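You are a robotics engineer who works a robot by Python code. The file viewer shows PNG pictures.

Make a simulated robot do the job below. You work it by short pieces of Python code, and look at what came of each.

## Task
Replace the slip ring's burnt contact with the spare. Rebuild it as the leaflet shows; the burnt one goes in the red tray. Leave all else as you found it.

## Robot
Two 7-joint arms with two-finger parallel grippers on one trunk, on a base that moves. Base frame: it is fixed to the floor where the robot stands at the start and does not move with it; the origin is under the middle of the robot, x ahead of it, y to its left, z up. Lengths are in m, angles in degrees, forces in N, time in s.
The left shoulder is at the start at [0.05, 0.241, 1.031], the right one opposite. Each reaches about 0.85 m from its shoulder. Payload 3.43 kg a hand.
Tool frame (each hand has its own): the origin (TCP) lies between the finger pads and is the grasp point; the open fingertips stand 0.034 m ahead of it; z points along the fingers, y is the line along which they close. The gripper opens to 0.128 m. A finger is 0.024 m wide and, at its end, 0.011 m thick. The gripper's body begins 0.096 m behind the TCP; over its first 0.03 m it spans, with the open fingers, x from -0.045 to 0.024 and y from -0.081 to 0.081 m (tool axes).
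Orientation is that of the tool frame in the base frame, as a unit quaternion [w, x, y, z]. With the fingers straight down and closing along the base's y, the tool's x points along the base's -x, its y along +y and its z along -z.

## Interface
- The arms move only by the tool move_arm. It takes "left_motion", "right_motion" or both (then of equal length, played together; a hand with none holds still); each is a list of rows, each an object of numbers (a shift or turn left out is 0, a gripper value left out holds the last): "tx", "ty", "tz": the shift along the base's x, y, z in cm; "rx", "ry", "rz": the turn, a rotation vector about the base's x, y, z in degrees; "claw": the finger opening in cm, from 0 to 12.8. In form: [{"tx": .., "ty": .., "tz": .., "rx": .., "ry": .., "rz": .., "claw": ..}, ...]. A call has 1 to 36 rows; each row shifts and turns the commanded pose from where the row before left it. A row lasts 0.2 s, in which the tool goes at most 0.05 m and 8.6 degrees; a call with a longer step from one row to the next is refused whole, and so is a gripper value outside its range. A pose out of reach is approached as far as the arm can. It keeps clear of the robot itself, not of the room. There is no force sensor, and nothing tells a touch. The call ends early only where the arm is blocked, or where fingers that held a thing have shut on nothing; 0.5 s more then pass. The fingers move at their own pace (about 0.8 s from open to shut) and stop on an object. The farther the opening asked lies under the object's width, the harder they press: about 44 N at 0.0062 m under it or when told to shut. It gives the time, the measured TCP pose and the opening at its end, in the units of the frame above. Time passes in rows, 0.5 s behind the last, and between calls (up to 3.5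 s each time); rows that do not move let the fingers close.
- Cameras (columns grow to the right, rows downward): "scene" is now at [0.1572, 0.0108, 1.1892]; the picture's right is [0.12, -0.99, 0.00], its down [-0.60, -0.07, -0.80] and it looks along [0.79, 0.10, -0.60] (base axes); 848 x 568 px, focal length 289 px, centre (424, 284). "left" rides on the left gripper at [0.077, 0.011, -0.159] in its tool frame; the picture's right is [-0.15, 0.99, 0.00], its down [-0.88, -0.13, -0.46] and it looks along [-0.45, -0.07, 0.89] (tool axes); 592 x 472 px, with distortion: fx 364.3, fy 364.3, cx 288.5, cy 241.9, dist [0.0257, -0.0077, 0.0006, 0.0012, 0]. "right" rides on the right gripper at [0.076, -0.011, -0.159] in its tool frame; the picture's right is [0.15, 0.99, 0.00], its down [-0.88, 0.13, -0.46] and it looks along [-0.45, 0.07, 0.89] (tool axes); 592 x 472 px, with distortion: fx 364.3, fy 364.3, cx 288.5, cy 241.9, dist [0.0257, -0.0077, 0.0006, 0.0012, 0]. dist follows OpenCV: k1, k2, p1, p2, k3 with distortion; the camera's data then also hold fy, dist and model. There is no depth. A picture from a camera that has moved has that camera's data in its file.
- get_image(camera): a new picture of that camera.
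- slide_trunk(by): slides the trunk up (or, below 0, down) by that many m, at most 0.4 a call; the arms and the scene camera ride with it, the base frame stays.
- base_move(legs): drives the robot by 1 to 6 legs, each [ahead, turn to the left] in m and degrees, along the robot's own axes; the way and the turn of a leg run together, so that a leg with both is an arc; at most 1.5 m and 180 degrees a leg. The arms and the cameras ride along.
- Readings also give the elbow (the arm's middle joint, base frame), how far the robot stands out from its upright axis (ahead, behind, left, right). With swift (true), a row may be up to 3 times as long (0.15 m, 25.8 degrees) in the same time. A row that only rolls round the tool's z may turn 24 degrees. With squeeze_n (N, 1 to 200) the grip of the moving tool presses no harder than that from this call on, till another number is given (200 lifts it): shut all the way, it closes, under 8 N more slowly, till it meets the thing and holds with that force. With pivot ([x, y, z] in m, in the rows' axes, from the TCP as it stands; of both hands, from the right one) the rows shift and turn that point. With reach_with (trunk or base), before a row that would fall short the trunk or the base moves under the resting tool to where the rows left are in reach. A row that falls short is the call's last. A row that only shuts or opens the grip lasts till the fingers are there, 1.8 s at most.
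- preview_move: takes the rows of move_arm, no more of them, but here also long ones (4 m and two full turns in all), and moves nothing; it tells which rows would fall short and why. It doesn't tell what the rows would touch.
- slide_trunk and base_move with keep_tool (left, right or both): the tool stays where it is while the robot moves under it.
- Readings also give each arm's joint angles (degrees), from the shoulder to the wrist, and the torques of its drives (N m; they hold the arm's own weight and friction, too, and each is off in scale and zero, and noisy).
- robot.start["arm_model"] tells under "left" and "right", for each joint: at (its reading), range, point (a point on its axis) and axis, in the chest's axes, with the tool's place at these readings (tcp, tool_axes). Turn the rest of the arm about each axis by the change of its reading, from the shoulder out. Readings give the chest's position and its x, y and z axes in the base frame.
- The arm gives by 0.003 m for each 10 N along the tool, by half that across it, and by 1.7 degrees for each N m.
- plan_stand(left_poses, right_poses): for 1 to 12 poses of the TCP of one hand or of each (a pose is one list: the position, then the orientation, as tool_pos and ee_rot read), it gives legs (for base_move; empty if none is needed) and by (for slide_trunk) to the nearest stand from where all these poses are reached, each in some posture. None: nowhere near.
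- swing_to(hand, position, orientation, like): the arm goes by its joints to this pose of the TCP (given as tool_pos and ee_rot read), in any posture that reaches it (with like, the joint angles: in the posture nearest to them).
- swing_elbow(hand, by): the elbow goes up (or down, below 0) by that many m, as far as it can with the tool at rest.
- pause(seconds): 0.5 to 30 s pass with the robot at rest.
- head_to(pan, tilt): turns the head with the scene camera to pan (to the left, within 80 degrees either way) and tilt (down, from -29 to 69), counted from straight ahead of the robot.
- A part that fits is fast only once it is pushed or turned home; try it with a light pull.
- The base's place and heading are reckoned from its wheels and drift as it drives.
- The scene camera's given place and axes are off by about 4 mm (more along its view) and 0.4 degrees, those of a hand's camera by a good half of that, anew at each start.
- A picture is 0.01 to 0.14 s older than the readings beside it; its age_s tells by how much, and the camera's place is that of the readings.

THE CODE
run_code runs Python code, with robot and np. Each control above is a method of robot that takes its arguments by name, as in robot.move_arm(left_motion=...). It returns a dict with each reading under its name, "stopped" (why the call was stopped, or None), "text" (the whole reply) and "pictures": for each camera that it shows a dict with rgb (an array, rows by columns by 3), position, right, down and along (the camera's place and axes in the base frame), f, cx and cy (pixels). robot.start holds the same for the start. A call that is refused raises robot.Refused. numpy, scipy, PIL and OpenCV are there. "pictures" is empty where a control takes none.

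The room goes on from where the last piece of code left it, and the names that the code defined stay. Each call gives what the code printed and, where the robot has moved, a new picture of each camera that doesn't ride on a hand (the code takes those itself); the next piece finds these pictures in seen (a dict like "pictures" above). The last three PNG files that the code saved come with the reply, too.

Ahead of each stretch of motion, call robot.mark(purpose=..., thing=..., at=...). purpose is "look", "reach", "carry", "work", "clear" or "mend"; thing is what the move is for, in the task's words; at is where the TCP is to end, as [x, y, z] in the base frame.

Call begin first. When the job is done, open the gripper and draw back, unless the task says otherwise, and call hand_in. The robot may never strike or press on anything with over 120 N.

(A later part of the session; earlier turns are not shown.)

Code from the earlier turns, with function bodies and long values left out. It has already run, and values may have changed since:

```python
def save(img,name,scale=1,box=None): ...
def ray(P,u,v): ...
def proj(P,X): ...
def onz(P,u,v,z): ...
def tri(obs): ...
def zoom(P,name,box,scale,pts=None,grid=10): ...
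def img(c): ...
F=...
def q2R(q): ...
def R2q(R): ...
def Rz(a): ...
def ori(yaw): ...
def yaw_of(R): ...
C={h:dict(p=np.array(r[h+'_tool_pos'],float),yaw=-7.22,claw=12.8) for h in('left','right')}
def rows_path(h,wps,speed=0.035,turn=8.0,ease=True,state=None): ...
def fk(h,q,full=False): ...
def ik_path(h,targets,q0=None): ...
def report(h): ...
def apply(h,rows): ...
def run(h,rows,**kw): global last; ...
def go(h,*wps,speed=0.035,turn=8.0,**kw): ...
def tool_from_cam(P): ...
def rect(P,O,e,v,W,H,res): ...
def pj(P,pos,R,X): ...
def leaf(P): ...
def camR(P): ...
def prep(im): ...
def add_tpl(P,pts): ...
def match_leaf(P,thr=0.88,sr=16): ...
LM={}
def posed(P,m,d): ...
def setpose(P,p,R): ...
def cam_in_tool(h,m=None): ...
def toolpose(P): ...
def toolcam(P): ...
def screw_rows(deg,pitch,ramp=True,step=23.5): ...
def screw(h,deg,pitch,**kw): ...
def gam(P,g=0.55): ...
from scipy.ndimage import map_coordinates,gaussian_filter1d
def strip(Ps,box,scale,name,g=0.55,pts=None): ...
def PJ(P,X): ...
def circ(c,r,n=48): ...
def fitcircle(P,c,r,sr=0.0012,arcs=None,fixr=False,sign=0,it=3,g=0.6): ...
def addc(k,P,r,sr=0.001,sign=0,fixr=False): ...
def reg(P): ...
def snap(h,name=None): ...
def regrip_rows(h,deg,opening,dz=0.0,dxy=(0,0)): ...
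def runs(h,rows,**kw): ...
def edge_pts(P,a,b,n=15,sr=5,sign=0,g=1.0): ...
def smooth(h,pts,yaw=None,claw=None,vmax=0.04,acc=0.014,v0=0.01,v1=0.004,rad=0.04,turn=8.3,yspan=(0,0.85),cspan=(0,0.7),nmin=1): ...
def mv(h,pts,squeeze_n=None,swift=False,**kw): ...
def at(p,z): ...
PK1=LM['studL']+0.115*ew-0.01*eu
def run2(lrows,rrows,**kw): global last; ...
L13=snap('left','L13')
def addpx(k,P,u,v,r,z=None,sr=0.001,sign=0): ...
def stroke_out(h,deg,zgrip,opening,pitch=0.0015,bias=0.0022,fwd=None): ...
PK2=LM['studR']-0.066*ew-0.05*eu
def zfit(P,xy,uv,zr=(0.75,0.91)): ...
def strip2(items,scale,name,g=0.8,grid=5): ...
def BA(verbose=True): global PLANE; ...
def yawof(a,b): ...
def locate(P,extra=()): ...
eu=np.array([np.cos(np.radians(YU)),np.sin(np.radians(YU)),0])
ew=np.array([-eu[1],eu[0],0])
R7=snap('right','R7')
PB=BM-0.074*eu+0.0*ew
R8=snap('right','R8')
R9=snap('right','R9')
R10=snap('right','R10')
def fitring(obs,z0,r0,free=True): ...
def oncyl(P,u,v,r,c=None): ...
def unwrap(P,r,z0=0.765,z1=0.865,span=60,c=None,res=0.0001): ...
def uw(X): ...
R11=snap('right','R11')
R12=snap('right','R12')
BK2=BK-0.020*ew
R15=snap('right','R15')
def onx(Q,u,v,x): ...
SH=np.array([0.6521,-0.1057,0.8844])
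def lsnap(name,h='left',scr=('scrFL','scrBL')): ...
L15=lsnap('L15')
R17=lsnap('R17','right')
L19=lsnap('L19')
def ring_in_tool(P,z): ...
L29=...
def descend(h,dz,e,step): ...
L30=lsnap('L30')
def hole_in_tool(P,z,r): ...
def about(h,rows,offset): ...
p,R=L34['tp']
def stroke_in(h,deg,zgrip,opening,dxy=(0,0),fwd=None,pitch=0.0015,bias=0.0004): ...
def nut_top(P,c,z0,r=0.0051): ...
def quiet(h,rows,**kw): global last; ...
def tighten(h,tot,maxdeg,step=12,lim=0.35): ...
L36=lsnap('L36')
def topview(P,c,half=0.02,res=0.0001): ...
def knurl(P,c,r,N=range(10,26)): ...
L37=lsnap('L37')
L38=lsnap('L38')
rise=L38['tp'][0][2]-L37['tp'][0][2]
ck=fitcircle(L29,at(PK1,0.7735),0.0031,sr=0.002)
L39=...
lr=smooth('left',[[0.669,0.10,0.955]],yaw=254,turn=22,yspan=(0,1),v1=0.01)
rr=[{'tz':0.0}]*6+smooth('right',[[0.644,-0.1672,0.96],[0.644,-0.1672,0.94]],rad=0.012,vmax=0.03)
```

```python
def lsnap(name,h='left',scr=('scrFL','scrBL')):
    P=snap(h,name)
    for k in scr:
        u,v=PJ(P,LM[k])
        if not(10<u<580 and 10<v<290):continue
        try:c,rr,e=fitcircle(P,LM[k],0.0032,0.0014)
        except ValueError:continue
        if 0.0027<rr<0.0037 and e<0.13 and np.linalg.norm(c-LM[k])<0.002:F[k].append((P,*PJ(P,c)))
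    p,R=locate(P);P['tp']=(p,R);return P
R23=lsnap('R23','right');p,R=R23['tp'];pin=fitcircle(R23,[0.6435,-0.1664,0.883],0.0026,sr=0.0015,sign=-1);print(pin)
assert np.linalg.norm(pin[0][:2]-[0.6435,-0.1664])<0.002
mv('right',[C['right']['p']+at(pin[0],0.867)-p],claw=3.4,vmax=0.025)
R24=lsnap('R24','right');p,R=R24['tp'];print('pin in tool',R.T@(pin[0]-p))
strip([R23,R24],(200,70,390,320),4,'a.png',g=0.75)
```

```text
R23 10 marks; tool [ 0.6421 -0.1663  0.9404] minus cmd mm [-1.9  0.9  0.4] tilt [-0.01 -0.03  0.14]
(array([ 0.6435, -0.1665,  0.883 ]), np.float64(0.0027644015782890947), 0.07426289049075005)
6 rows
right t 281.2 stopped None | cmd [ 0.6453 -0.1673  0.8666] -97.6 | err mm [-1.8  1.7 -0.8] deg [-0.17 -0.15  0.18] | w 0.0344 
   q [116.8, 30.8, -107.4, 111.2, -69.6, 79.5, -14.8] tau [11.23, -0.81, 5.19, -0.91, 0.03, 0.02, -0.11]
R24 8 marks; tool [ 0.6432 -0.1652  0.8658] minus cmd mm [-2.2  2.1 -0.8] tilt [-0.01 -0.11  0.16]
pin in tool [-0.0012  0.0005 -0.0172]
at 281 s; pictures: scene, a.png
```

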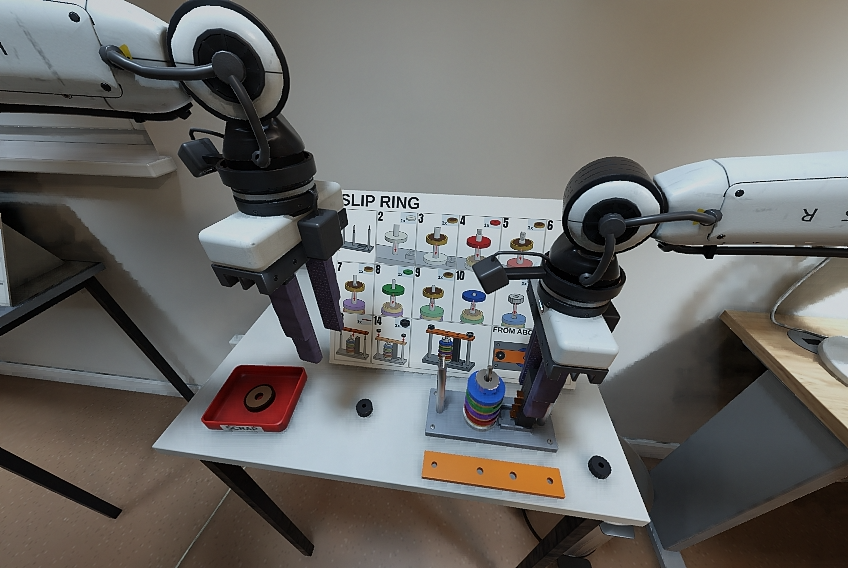

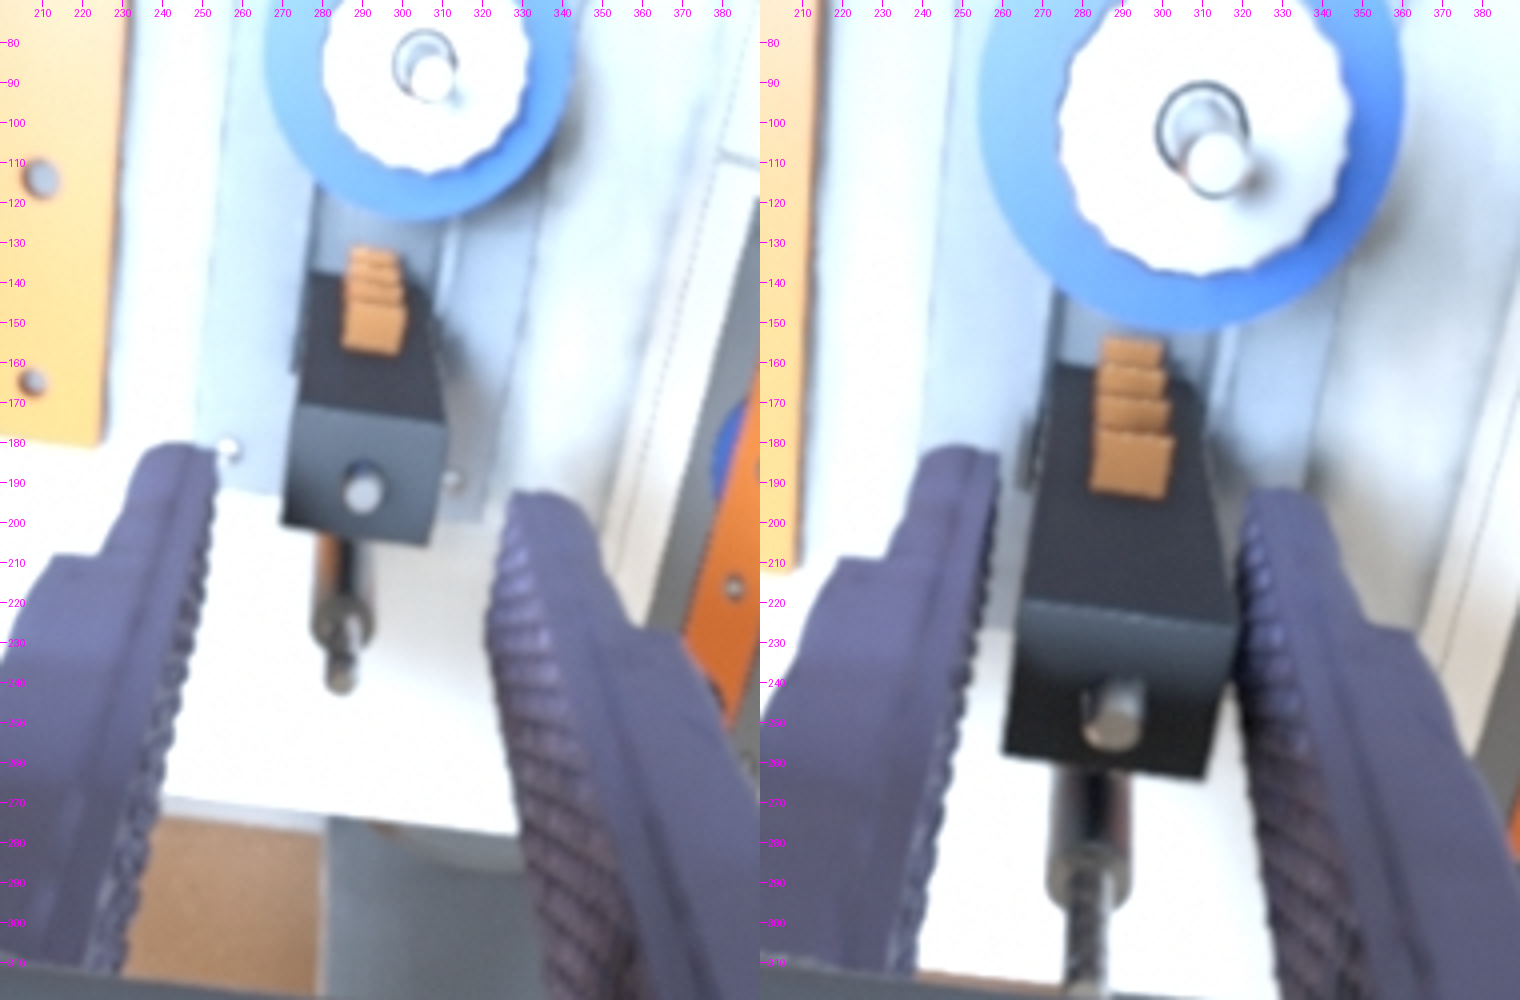

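```python
PIN_T=R.T@(pin[0]-p)
runs('right',[dict(claw=0)],squeeze_n=30)
robot.mark(purpose='work',thing='brush block',at=list(at(LM['pin'],0.866)))
runs('right',[dict(tx=d*ew[0],ty=d*ew[1]) for d in(0.25,0.4,0.4,0.35,0.25,0.2,0.15,0.1)])
R25=lsnap('R25','right');p,R=R25['tp'];print('pin vs home mm',(p+R@PIN_T-LM['pin'])*1000)
print(fitcircle(R25,LM['pin'],0.0026,sr=0.0015,sign=-1),fitcircle(R12,LM['pin'],0.0026,sr=0.0015,sign=-1))
strip([R12,R25],(200,70,390,320),4,'a.png',g=0.75)
```

```text
right t 282.7 stopped None | cmd [ 0.6453 -0.1673  0.8666] -97.6 | err mm [-1.7  1.7 -0.8] deg [-0.17 -0.15  0.18] | w 0.0254 
   q [116.8, 30.8, -107.4, 111.2, -69.6, 79.5, -14.8] tau [11.0, -0.6, 5.28, -1.05, 0.07, 0.1, -0.09]
right t 284.8 stopped None | cmd [ 0.6481 -0.1465  0.8666] -97.6 | err mm [-1.2  0.5  0.2] deg [-0.17 -0.15  0.18] | w 0.0254 
   q [116.3, 27.1, -106.5, 109.1, -69.2, 79.4, -13.1] tau [11.82, 0.48, 5.86, -0.86, 0.09, -0.29, -0.1]
R25 9 marks; tool [ 0.6462 -0.1454  0.8664] minus cmd mm [-1.9  1.2 -0.2] tilt [-0.1  -0.1   0.18]
pin vs home mm [0.1803 0.4974 0.6487]
(array([ 0.6457, -0.1464,  0.883 ]), np.float64(0.003537461446641258), 0.13662923661981924) (array([ 0.6462, -0.1467,  0.883 ]), np.float64(0.0035413791076164), 0.11691563229746704)
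at 285 s; pictures: scene, a.png
```

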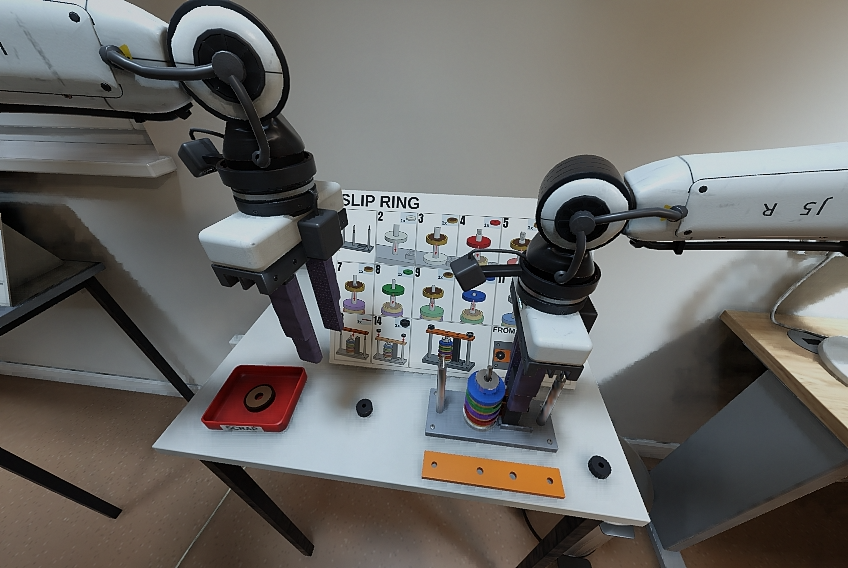

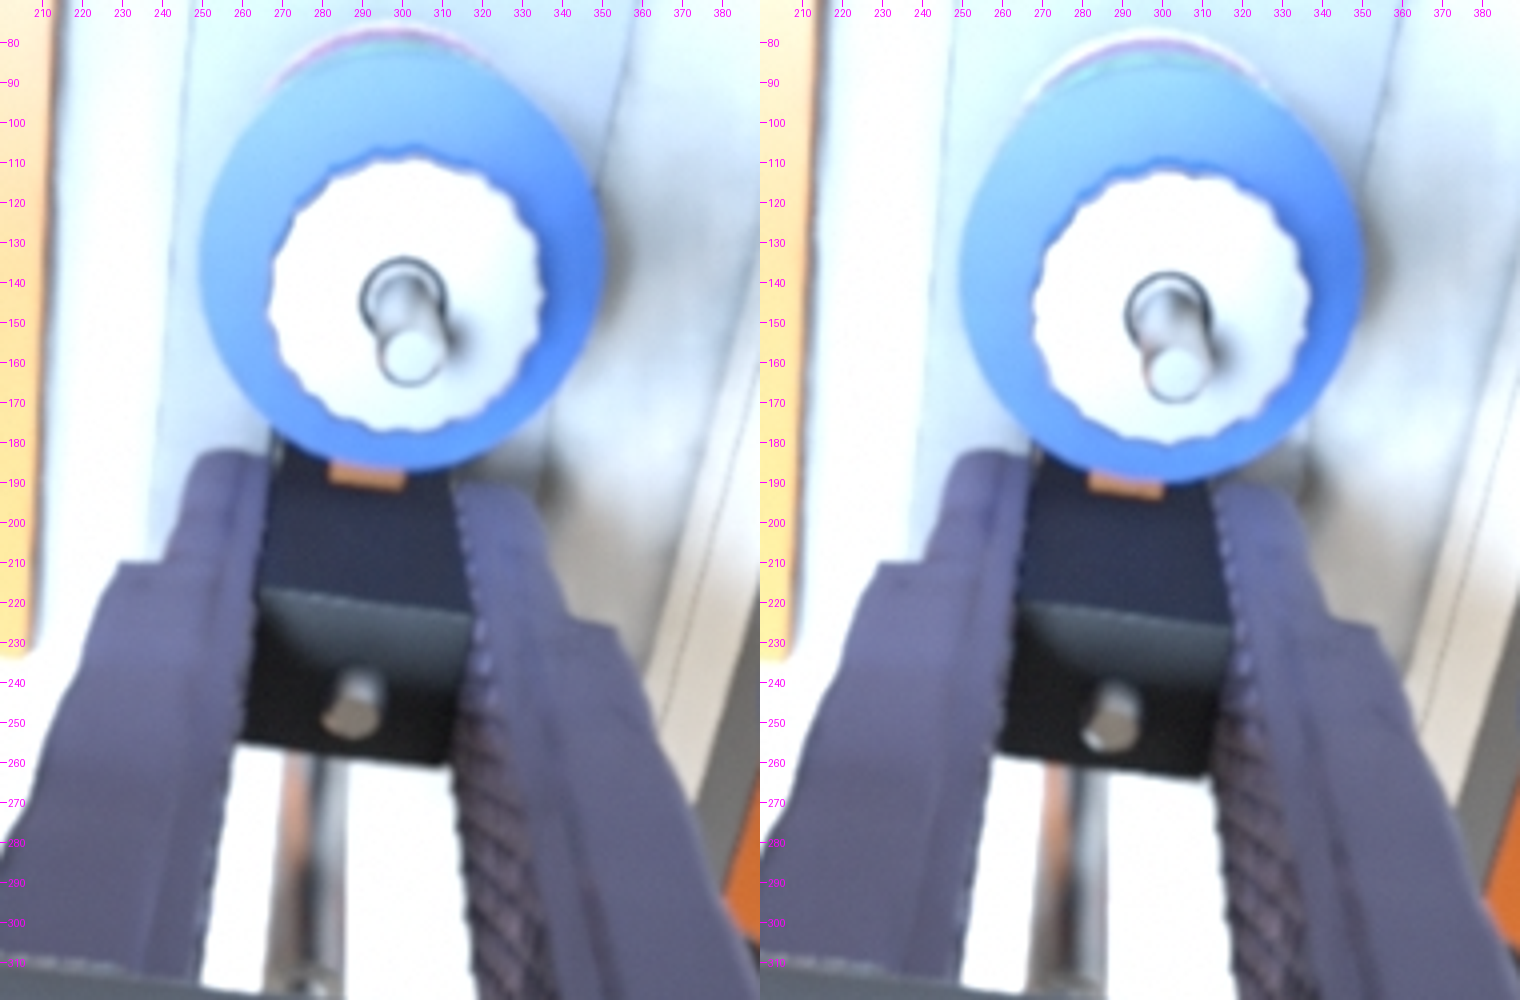

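```python
robot.mark(purpose='clear',thing='brush block',at=list(at(LM['pin'],0.94)))
runs('right',[dict(claw=4.0),dict(tz=1.0),dict(tz=2.2),dict(tz=2.5),dict(tz=1.5)])
R26=lsnap('R26','right');print('pin',fitcircle(R26,LM['pin'],0.0026,sr=0.0012,sign=-1),'was',fitcircle(R11,LM['pin'],0.0026,sr=0.0012,sign=-1))
# the bar's holes in the hand as it was lifted, and on the table now
p7,R7_=toolpose(R7);zb=p7[2]-0.8826
HT=[fitcircle(toolcam(R9),onz(toolcam(R9),u,v,zb),r_,sr=0.001) for u,v,r_ in((311.5,66,0.0036),(292,187,0.004))];print(zb,HT)
hs=[]
for P_ in(R17,L39,L19,R26):
    for i,(w_,r_) in enumerate(((0.0742,0.0036),(0.014,0.004),(-0.028,0.004))):
        g=at(PB+w_*ew,0.7655);u,v=PJ(P_,g)
        if 10<u<580 and 10<v<225:
            c,rr,e=fitcircle(P_,g,r_,sr=0.002);print(P_['name'],i,c,uw(c),round(rr,4),round(e,2))
```

```text
right t 286.6 stopped None | cmd [ 0.6481 -0.1465  0.9386] -97.6 | err mm [-1.   1.5  0. ] deg [-0.17 -0.15  0.18] | w 0.0394 
   q [122.7, 26.7, -101.8, 104.1, -61.1, 87.0, -16.2] tau [11.0, -0.25, 4.93, -1.75, 0.04, 0.09, -0.12]
R26 12 marks; tool [ 0.6466 -0.1436  0.9385] minus cmd mm [-1.5  2.9 -0. ] tilt [-0.11 -0.06  0.07]
pin (array([ 0.6465, -0.1465,  0.883 ]), np.float64(0.002975895708748987), 0.07191848492834277) was (array([ 0.6465, -0.1471,  0.883 ]), np.float64(0.003040592205465307), 0.08706403666201262)
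0.029854798703447094 [(array([ 0.0739, -0.    ,  0.0299]), np.float64(0.003571215736845249), 0.05654218542962464), (array([0.0134, 0.0002, 0.0299]), np.float64(0.0042459544058136515), 0.025359941428184842)]
R17 0 [ 0.5864 -0.0353  0.7655] [-0.0744  0.0611  0.7655] 0.0037 0.05
R17 1 [ 0.5787 -0.0946  0.7655] [-0.0742  0.0013  0.7655] 0.0041 0.06
L39 0 [ 0.5861 -0.0355  0.7655] [-0.0747  0.0609  0.7655] 0.0039 0.08
L39 1 [ 0.5783 -0.0949  0.7655] [-0.0746  0.001   0.7655] 0.0045 0.09
L39 2 [ 0.5727 -0.1365  0.7655] [-0.0746 -0.041   0.7655] 0.0048 0.06
L19 0 [ 0.5868 -0.0354  0.7655] [-0.074   0.0611  0.7655] 0.0037 0.05
L19 1 [ 0.5788 -0.0946  0.7655] [-0.0741  0.0013  0.7655] 0.0041 0.05
R26 1 [ 0.5784 -0.0947  0.7655] [-0.0745  0.0012  0.7655] 0.0039 0.1
R26 2 [ 0.5728 -0.1363  0.7655] [-0.0746 -0.0409  0.7655] 0.004 0.11
at 287 s; pictures: scene
```

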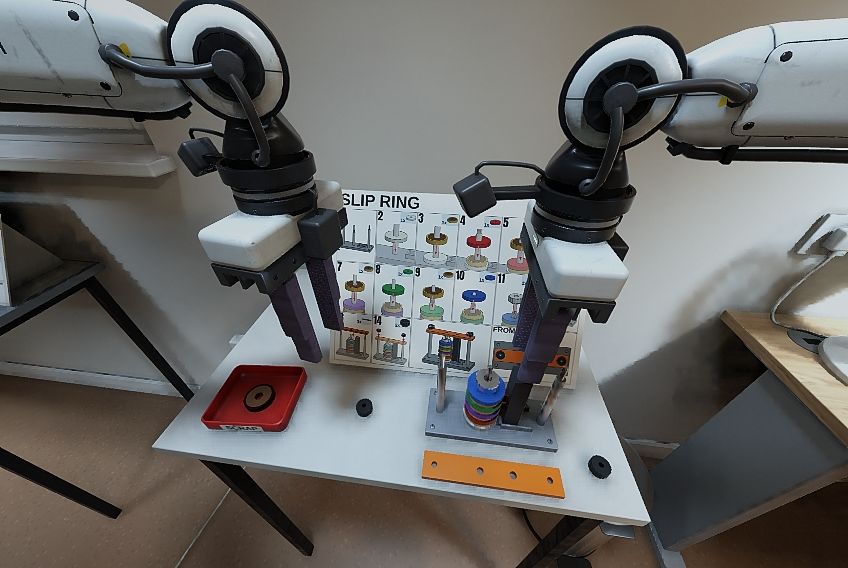

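```python
BT=at(SH-0.0744*eu-0.0128*ew,0.7942)
robot.mark(purpose='reach',thing='top bar',at=list(BT))
t=BT+np.array([0.0015,-0.002,0])
mv('right',[at(t,0.945),at(t,0.812)],rad=0.03,claw=4.4)
R27=lsnap('R27','right',('scrFL',));p,R=R27['tp']
hh=[fitcircle(R27,at(BT+w_*ew,0.7645),r_,sr=0.002)[0] for w_,r_ in((0.0739,0.0036),(0.014,0.004))];ctr=hh[1]-0.0138*ew;print(hh,ctr,yawof(*hh))
assert np.linalg.norm(ctr[:2]-BT[:2])<0.002
mv('right',[C['right']['p']+at(ctr,0.7942)-p],vmax=0.008,v0=0.006,v1=0.003)
runs('right',[dict(claw=0)],squeeze_n=40)
R28=lsnap('R28','right',('scrFL',))
print([fitcircle(toolcam(R28),h_[0],h_[1],sr=0.002) for h_ in HT])
strip([R10,R28],(240,10,370,330),3.2,'a.png',g=0.9)
```

```text
10 rows
right t 288.9 stopped None | cmd [ 0.5782 -0.1105  0.812 ] -97.6 | err mm [-1.4  2.5  1.2] deg [-0.17 -0.15  0.18] | w 0.0443 
   q [115.5, 21.2, -110.5, 122.2, -74.6, 69.3, 4.0] tau [10.18, 1.07, 4.82, -0.36, -0.03, -0.06, -0.11]
R27 1 marks; tool [ 0.5765 -0.108   0.813 ] minus cmd mm [-1.7  2.5  1. ] tilt [-0.18 -0.06  0.25]
[array([ 0.5856, -0.0352,  0.7645]), array([ 0.578 , -0.0941,  0.7645])] [ 0.5762 -0.1078  0.7645] -7.2828195499972646
3 rows
right t 289.8 stopped None | cmd [ 0.5779 -0.1103  0.7932] -97.6 | err mm [-1.3  2.1  1.3] deg [-0.17 -0.15  0.18] | w 0.0443 
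   q [113.5, 20.7, -112.4, 122.4, -77.7, 67.6, 5.1] tau [10.04, 0.52, 4.35, -0.28, 0.0, -0.07, -0.13]
right t 290.6 stopped None | cmd [ 0.5779 -0.1103  0.7932] -97.6 | err mm [-1.4  2.3  1.3] deg [-0.09 -0.08  0.18] | w 0.0311 
   q [113.5, 20.7, -112.4, 122.4, -77.7, 67.6, 5.0] tau [9.66, 0.43, 4.01, -0.26, 0.07, 0.01, -0.12]
R28 1 marks; tool [ 0.5763 -0.1086  0.7948] minus cmd mm [-1.6  1.7  1.6] tilt [-0.18 -0.06  0.29]
[(array([ 0.0741, -0.0001,  0.0299]), np.float64(0.003638262918426387), 0.1102211148007537), (array([0.0137, 0.0002, 0.0299]), np.float64(0.00424117166743429), 0.05774745293800808)]
at 291 s; pictures: scene, a.png
```

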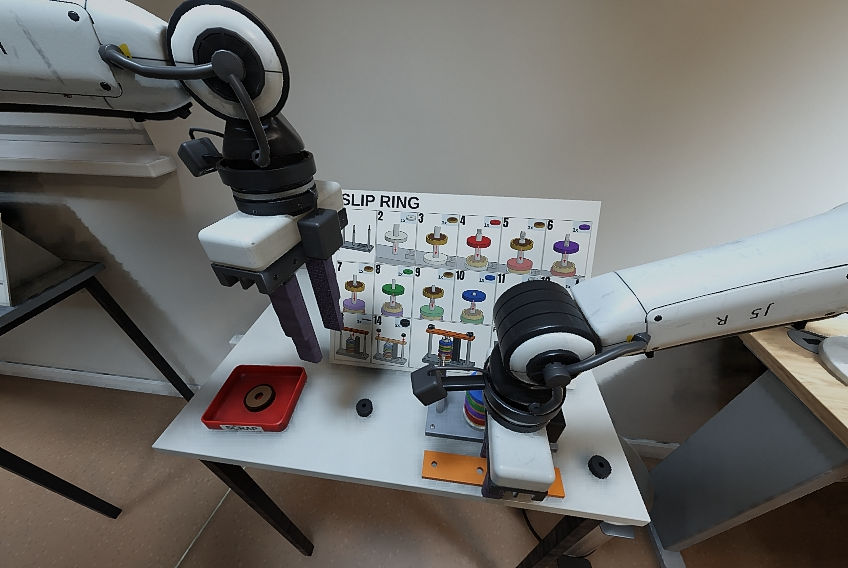

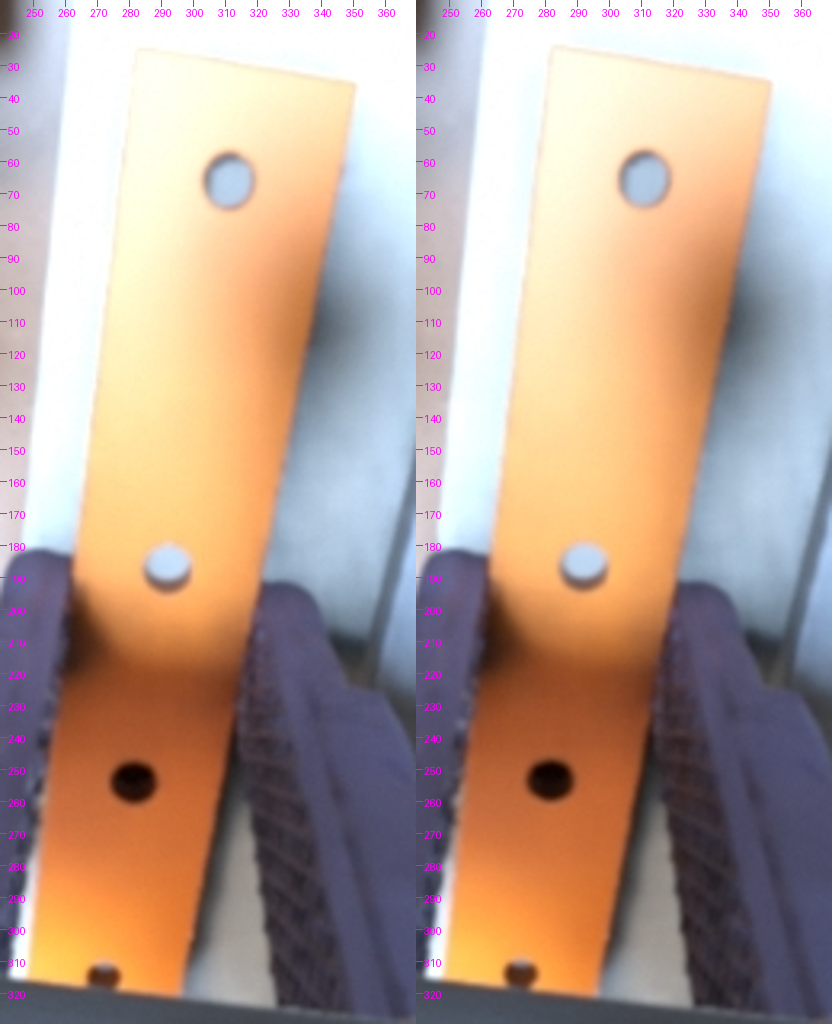

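```python
robot.mark(purpose='carry',thing='top bar',at=[0.65,-0.119,0.9125])
t=np.array([0.6499+0.0014,-0.119-0.0022,0.940])
mv('right',[at(C['right']['p'],0.953),at(t,0.953),t],rad=[0.03,0.007],v0=0.006,v1=0.003)
HL=np.array([0.0741,-0.0001,0.0299]);HS=np.array([0.0137,0.0002,0.0299]);HR=HL+(HS-HL)*0.148/np.linalg.norm(HS-HL)
def barerr(P):
    p,R=P['tp'];eL=p+R@HL-LM['studL'];eR=p+R@HR-LM['studR'];eS=p+R@HS-SH
    print('left',(eL*1000).round(2),'shaft',(eS*1000).round(2),'right',(eR*1000).round(2),'yaw',round(np.degrees(-((eL-eR)@eu)/0.148),2));return (eL+eR)/2
R7['tp']=toolpose(R7);barerr(R7)
R29=lsnap('R29','right');e=barerr(R29)
print([fitcircle(toolcam(R29),h_[0],h_[1],sr=0.001) for h_ in HT])
strip([R8,R29],(280,35,345,100),10,'a.png',g=0.9)
```

```text
11 rows
right t 293.1 stopped None | cmd [ 0.6513 -0.1212  0.94  ] -97.6 | err mm [-0.9  0.3 -0.1] deg [-0.25 -0.06  0.18] | w 0.0311 
   q [122.6, 22.5, -101.4, 101.5, -60.4, 86.4, -14.9] tau [11.06, 1.44, 5.0, -1.42, 0.05, 0.01, -0.06]
left [ -0.75   0.42 -15.26] shaft [-0.42  0.36 -1.81] right [  0.68   0.71 -15.72] yaw 0.53
R29 14 marks; tool [ 0.6495 -0.1204  0.9399] minus cmd mm [-1.8  0.8 -0.1] tilt [-0.03 -0.04  0.26]
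left [-1.03 -1.07 11.94] shaft [-0.65 -1.15 25.57] right [ 0.52 -0.81 11.94] yaw 0.58
[(array([0.0742, 0.0002, 0.0299]), np.float64(0.003598811586432496), 0.029122830760617113), (array([0.0135, 0.0002, 0.0299]), np.float64(0.003959513816384163), 0.03047968093853843)]
at 293 s; pictures: scene, a.png
```

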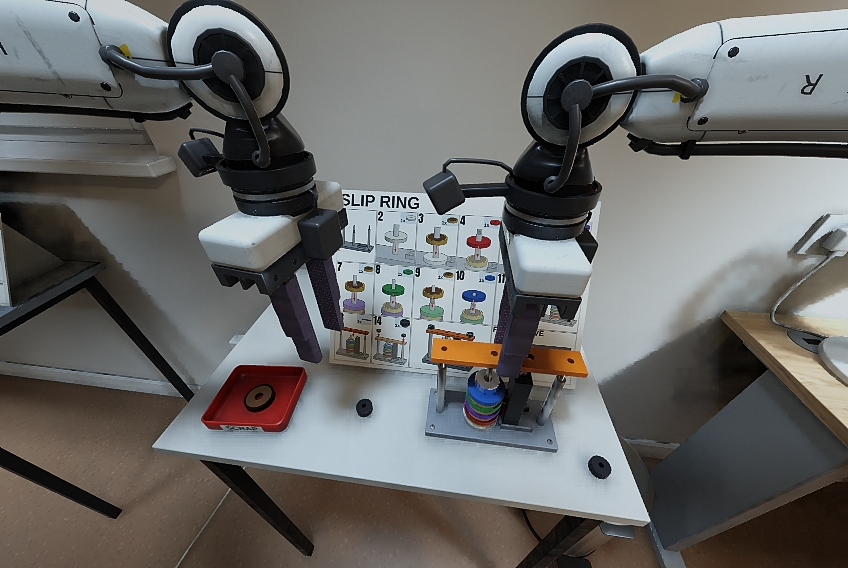

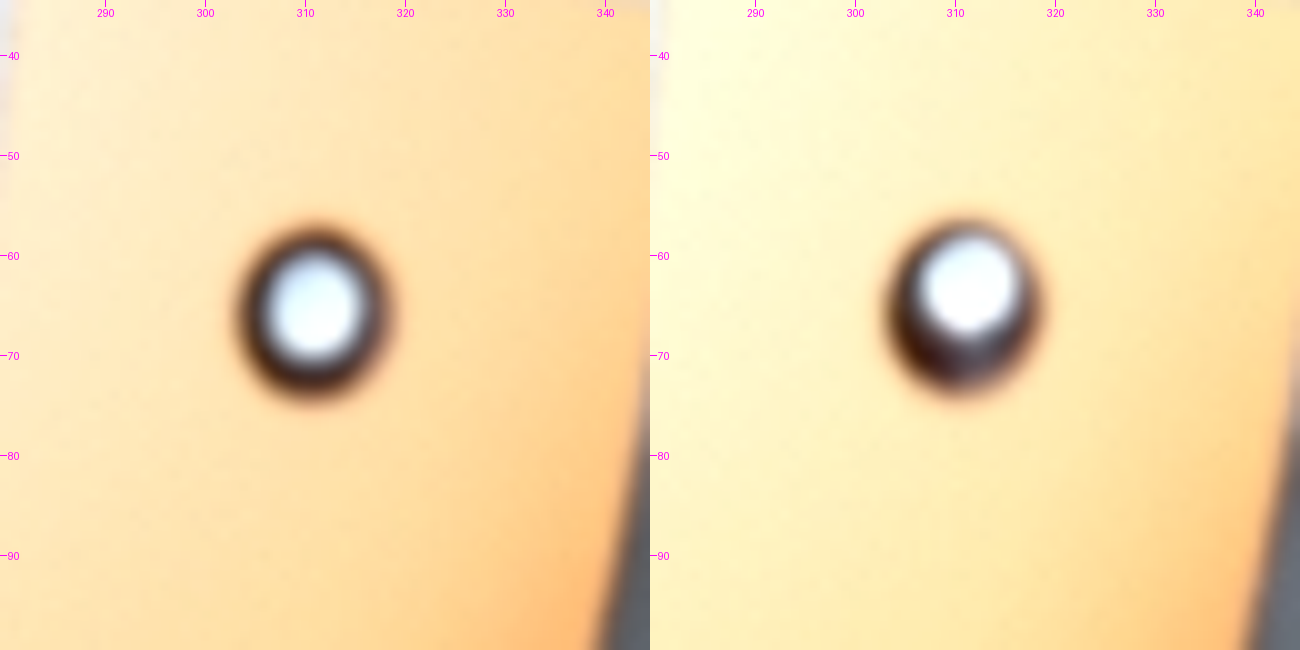

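```python
HL=np.array([0.0742,0.00015,0.0299]);HS=np.array([0.0136,0.0002,0.0299]);HR=HL+(HS-HL)*0.1484/np.linalg.norm(HS-HL)
runs('right',[dict(tx=0.04,ty=0.12,tz=-0.15,rz=-0.2),dict(tz=-0.15)])
R30=lsnap('R30','right');e=barerr(R30);Rb=[R30]
if np.linalg.norm(e[:2])<0.001:
    descend('right',0.012,e*0.6,0.003)
    R31=lsnap('R31','right');e=barerr(R31);Rb.append(R31)
    print([fitcircle(toolcam(R31),h_[0],h_[1],sr=0.001) for h_ in HT])
strip(Rb,(240,10,370,330),3.2,'a.png',g=0.9)
S15=snap('scene','S15');zoom(gam(S15,0.8),'b.png',(420,320,590,410),7)
```

```text
right t 293.9 stopped None | cmd [ 0.6517 -0.12    0.937 ] -97.8 | err mm [-2.2  1.4  0. ] deg [-0.25 -0.06 -0.11] | w 0.0311 
   q [122.3, 22.2, -101.6, 101.7, -60.7, 86.0, -14.1] tau [11.02, 1.41, 5.01, -1.6, 0.0, -0.02, -0.09]
R30 14 marks; tool [ 0.6495 -0.1188  0.9362] minus cmd mm [-2.2  1.2 -0.8] tilt [-0.09 -0.05 -0.06]
left [-0.14  0.49  8.21] shaft [-0.58  0.33 21.9 ] right [-0.57  0.62  8.34] yaw -0.17
right t 295.0 stopped None | cmd [ 0.6519 -0.1203  0.925 ] -97.8 | err mm [-1.8  2.4 -0.9] deg [-0.25 -0.06 -0.11] | w 0.0311 
   q [121.3, 22.2, -102.2, 102.5, -61.8, 84.8, -13.6] tau [11.37, 1.3, 5.03, -1.18, -0.03, -0.03, -0.09]
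R31 13 marks; tool [ 0.6499 -0.118   0.9251] minus cmd mm [-2.   2.3  0.1] tilt [-0.09 -0.07 -0.1 ]
left [ 0.38  1.22 -2.91] shaft [-0.09  1.06 10.78] right [-0.15  1.36 -2.77] yaw -0.21
[(array([ 0.0741, -0.0001,  0.0299]), np.float64(0.003382995121602352), 0.09026191983194184), (array([0.0137, 0.0001, 0.0299]), np.float64(0.0041293384199083275), 0.03656393813294403)]
at 295 s; pictures: scene, a.png, b.png
```

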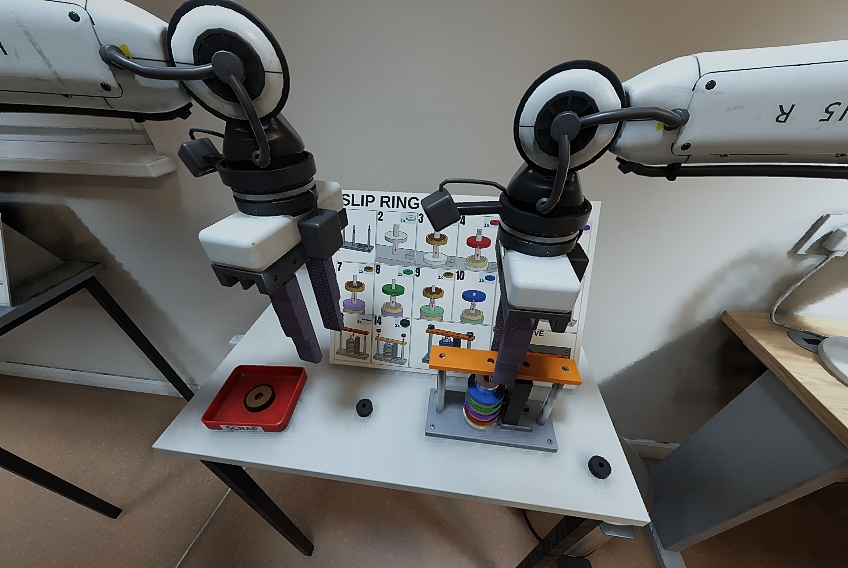

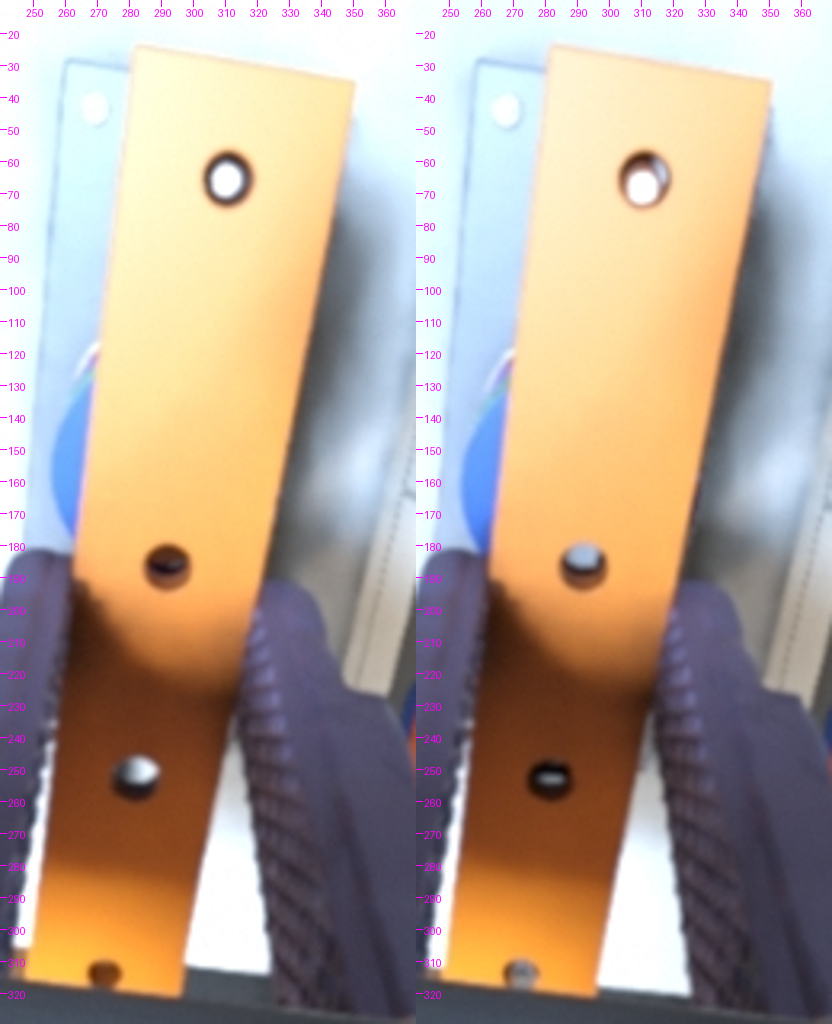

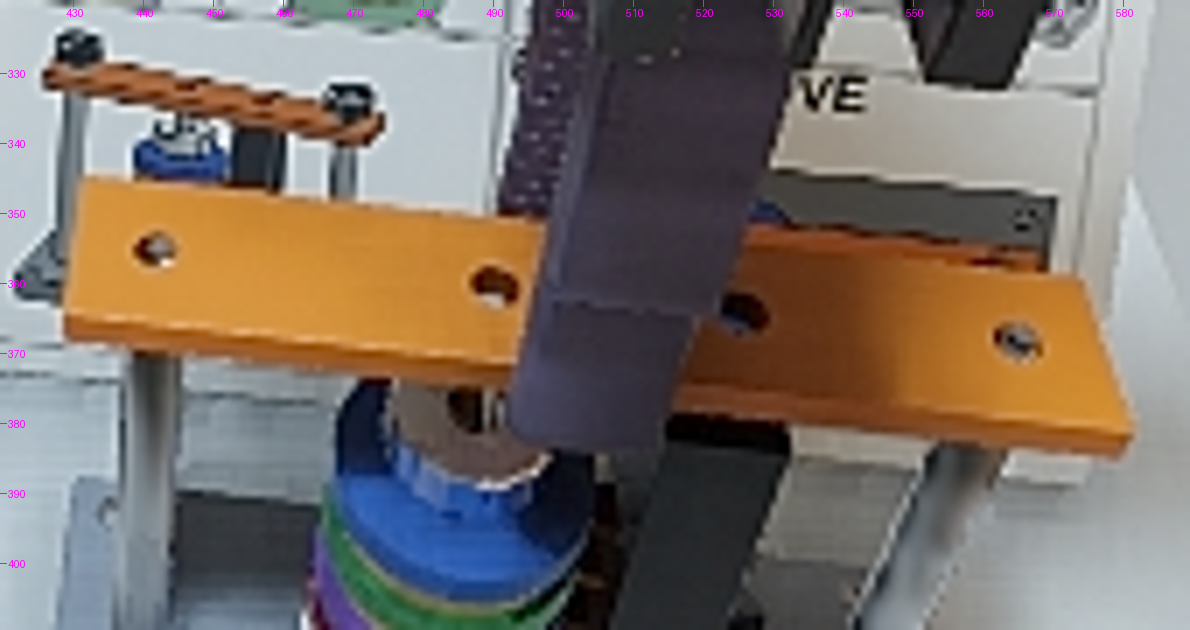

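```python
descend('right',0.0145,np.array([0,0.0009,0]),0.003)
R32=lsnap('R32','right');e=barerr(R32)
print([fitcircle(toolcam(R32),h_[0],h_[1],sr=0.001) for h_ in HT])
strip([R7,R32],(240,10,370,330),3.2,'a.png',g=0.9)
S16=snap('scene','S16');zoom(gam(S16,0.8),'b.png',(420,330,590,410),7)
```

```text
right t 296.1 stopped None | cmd [ 0.6519 -0.1212  0.9105] -97.8 | err mm [-2.3  1.3  2.5] deg [-0.25 -0.06 -0.11] | w 0.0311 
   q [120.1, 22.4, -103.0, 103.5, -63.2, 83.5, -13.1] tau [9.72, -0.69, 3.31, -1.49, -0.26, 0.1, -0.05]
R32 12 marks; tool [ 0.6496 -0.119   0.9126] minus cmd mm [-2.3  2.3  2.1] tilt [-0.06  0.02 -0.  ]
left [ -0.07   0.33 -15.37] shaft [-0.44  0.15 -1.71] right [ -0.35   0.43 -15.3 ] yaw -0.12
[(array([0.074 , 0.0004, 0.0299]), np.float64(0.0038076699362387667), 0.047124670738946564), (array([0.0135, 0.0003, 0.0299]), np.float64(0.0042162074926298514), 0.03560037683570955)]
at 296 s; pictures: scene, a.png, b.png
```

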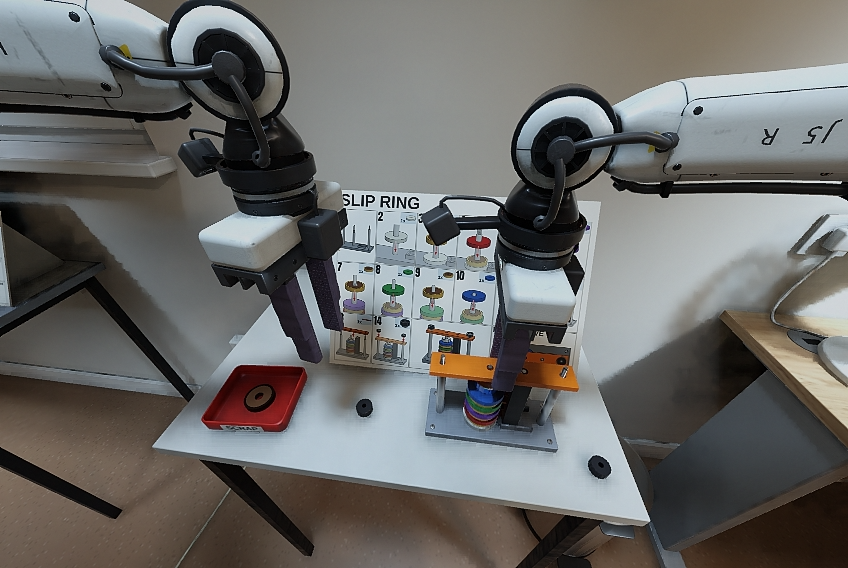

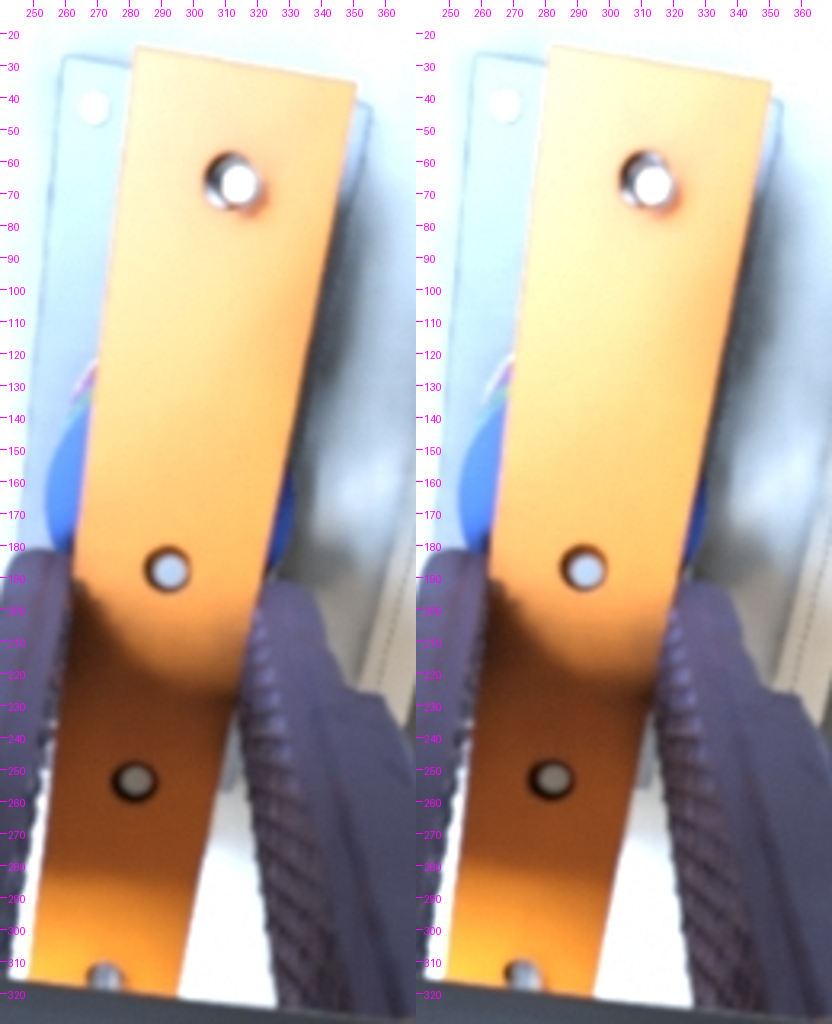

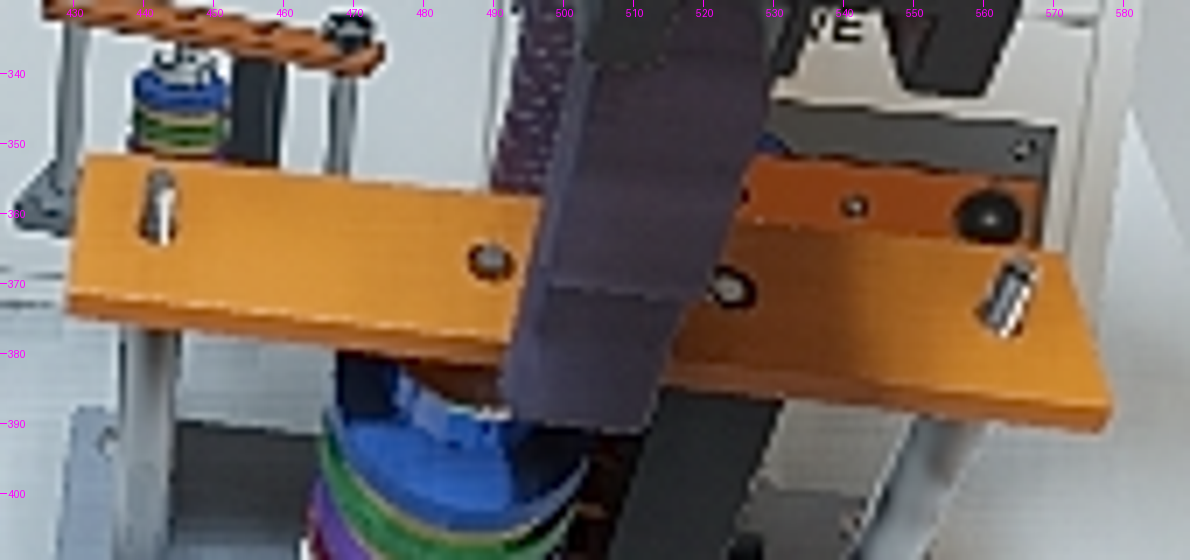

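```python
K2=fitcircle(L39,at(PK2,0.7735),0.003,sr=0.002)[0];K1=ck[0];print(K1,K2)
robot.mark(purpose='clear',thing='top bar',at=[0.65,-0.119,0.95])
runs('right',[dict(tz=0.15),dict(claw=4.2),dict(tz=1.0),dict(tz=1.8),dict(tz=1.5)])
robot.mark(purpose='reach',thing='right thumb nut',at=list(at(K2,0.797)))
t=K2+np.array([0.0025,-0.001,0])
rr=smooth('right',[at(t,0.96),at(t,0.822)],yaw=54,rad=0.035,turn=20,yspan=(0,0.55),claw=3.8,vmax=0.035)
t=K1+np.array([0.0025,-0.0015,0])
lr=smooth('left',[at(t,0.88),at(t,0.824)],claw=3.8,vmax=0.025)
run2([{'tz':0.0}]*(len(rr)-len(lr))+lr,rr,swift=True)
R33=lsnap('R33','right',('scrFR',));L40=lsnap('L40')
k2=fitcircle(R33,K2,0.003,sr=0.002,sign=1);k1=fitcircle(L40,K1,0.003,sr=0.002,sign=1);print(k2,fitcircle(R33,k2[0],0.012,sr=0.001),k1,fitcircle(L40,k1[0],0.012,sr=0.001))
strip([L40,R33],(220,130,360,270),5,'a.png',g=0.6)
```

```text
[0.6647 0.0701 0.7735] [ 0.5811 -0.2516  0.7735]
right t 297.9 stopped None | cmd [ 0.6519 -0.1212  0.955 ] -97.8 | err mm [-3.1  1.4  0.7] deg [-0.17 -0.15 -0.11] | w 0.042 
   q [123.9, 22.3, -100.4, 100.1, -58.9, 88.2, -15.1] tau [10.98, 0.49, 4.46, -1.95, 0.07, 0.0, -0.1]
left t 301.3 stopped None | cmd [0.6672 0.0686 0.824 ] 254.0 | err mm [-2.4  1.3 -1.5] deg [-0.  -0.  -0.1] | w 0.0373 
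   q [123.2, 32.3, -123.0, 116.8, -69.7, 66.6, 153.2] tau [9.94, -0.99, 3.62, -2.63, -0.08, 0.12, 0.09]
right t 301.3 stopped None | cmd [ 0.5836 -0.2526  0.822 ] 54.0 | err mm [-2.6  0.9 -1.2] deg [0.2 0.1 0. ] | w 0.0381 
   q [94.1, 54.0, -89.1, 129.1, -85.4, 91.6, -165.9] tau [8.88, -0.69, 4.73, 0.6, -0.06, -0.01, -0.04]
R33 1 marks; tool [ 0.581  -0.2509  0.8209] minus cmd mm [-2.7  1.7 -1.1] tilt [ 0.01  0.05 -0.07]
L40 5 marks; tool [0.6653 0.07   0.8227] minus cmd mm [-1.9  1.4 -1.3] tilt [-0.11 -0.08 -0.09]
(array([ 0.581 , -0.2523,  0.7735]), np.float64(0.002935146867757301), 0.04459840604207331) (array([ 0.5809, -0.2525,  0.7735]), np.float64(0.011870533806479344), 0.05864550125334374) (array([0.6648, 0.0699, 0.7735]), np.float64(0.0031272458309708935), 0.05016405569343213) (array([0.665 , 0.0703, 0.7735]), np.float64(0.0121142219938164), 0.05971409126534228)
at 301 s; pictures: scene, a.png
```

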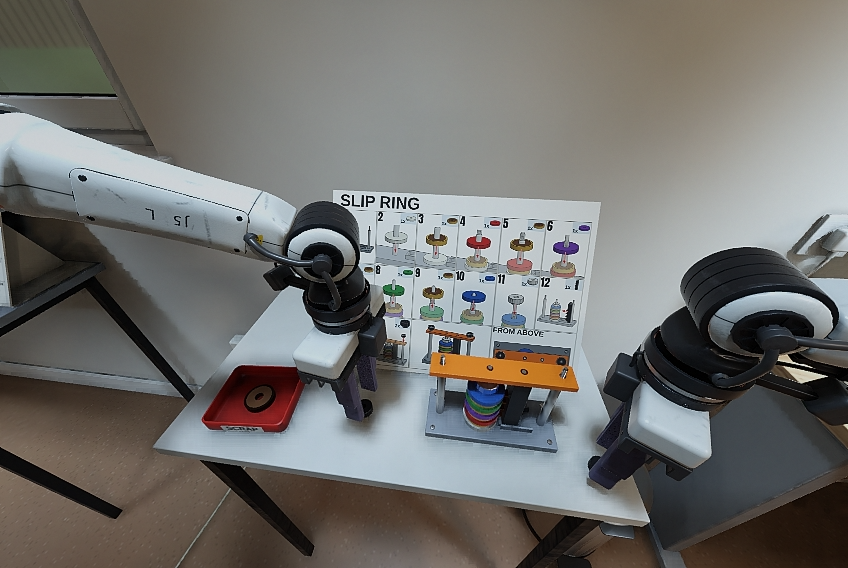

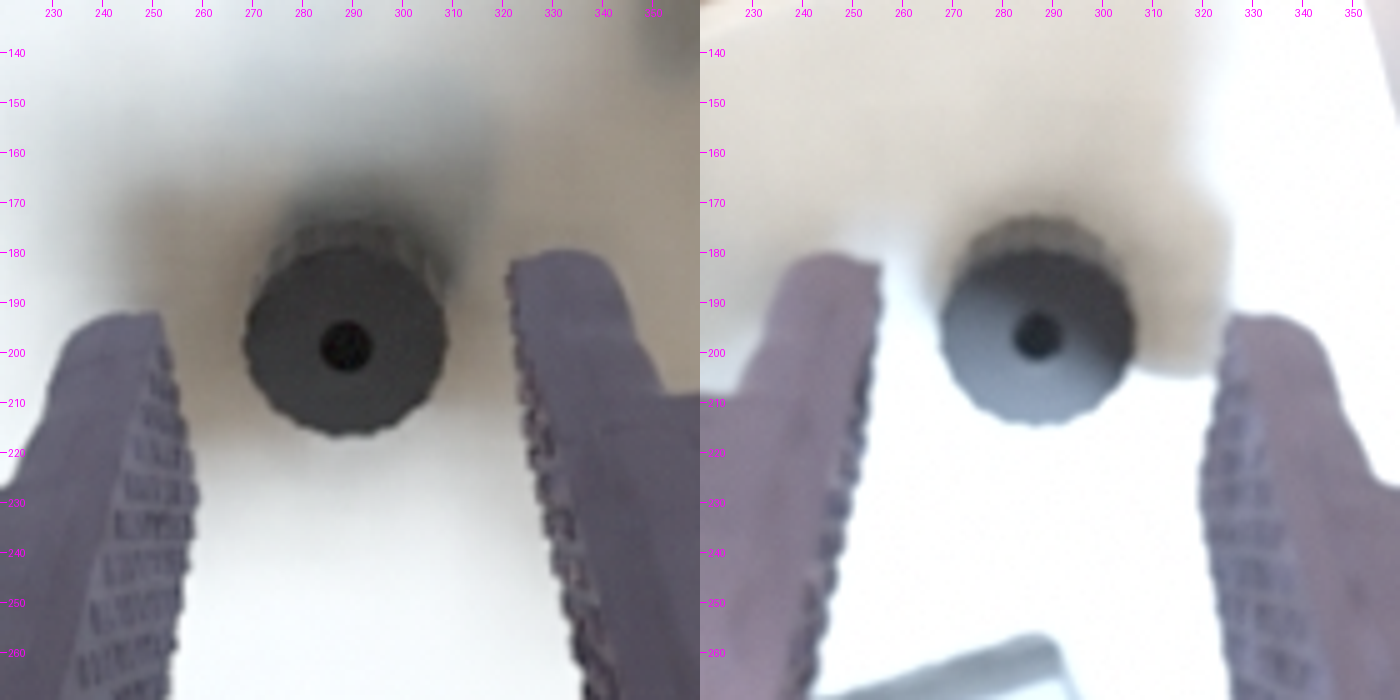

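```python
robot.mark(purpose='reach',thing='thumb nuts',at=list(at(k2[0],0.797)))
lr=smooth('left',[C['left']['p']+at(k1[0],0.7972)-L40['tp'][0]],vmax=0.012,nmin=4)
rr=smooth('right',[C['right']['p']+at(k2[0],0.797)-R33['tp'][0]],vmax=0.012,nmin=4)
run2(lr+[{'tz':0.0},{'claw':0.0}],rr+[{'tz':0.0},{'claw':0.0}],squeeze_n=35)
R34=lsnap('R34','right',('scrFR',));L41=lsnap('L41')
KT={}
for h,P_ in(('left',L41),('right',R34)):
    z=P_['tp'][0][2]-0.7735
    a=fitcircle(toolcam(P_),[0,0,z],0.003,sr=0.002,sign=1);b=fitcircle(toolcam(P_),a[0],0.012,sr=0.001,arcs=[(120,240)],fixr=True);print(h,a,b);KT[h]=a[0]+[0,0,0.016]
strip([L41,R34],(240,160,340,260),7,'a.png',g=0.5)
```

```text
left t 303.4 stopped None | cmd [0.6667 0.0685 0.7985] 254.0 | err mm [-2.6  0.3 -3. ] deg [-0.  -0.  -0.1] | w 0.0232 
   q [120.4, 31.5, -124.8, 117.2, -73.2, 63.7, 155.0] tau [10.01, -0.87, 3.8, -2.36, 0.05, 0.14, 0.07]
right t 303.4 stopped None | cmd [ 0.5837 -0.2539  0.7981] 54.0 | err mm [-1.1  2.4 -1.3] deg [0.2 0.1 0. ] | w 0.0233 
   q [91.1, 54.1, -90.9, 129.1, -89.3, 89.5, -166.2] tau [9.42, -0.23, 5.09, 0.62, 0.06, 0.12, -0.07]
R34 0 marks; tool [ 0.582  -0.2516  0.7973] minus cmd mm [-1.6  2.3 -0.8] tilt [ 0.06  0.03 -0.01]
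L41 3 marks; tool [0.6642 0.0699 0.7964] minus cmd mm [-2.5  1.4 -2.1] tilt [ 0.04 -0.11 -0.09]
left (array([ 0.0001, -0.0002,  0.0229]), np.float64(0.0031438521359819778), 0.05085735478591596) (array([ 0.0006, -0.0001,  0.0229]), 0.012, 0.09014782784214775)
right (array([0.0007, 0.0001, 0.0238]), np.float64(0.0030080976926665504), 0.05789799685675199) (array([ 0.0012, -0.0001,  0.0238]), 0.012, 0.05943719900061638)
at 303 s; pictures: scene, a.png
```

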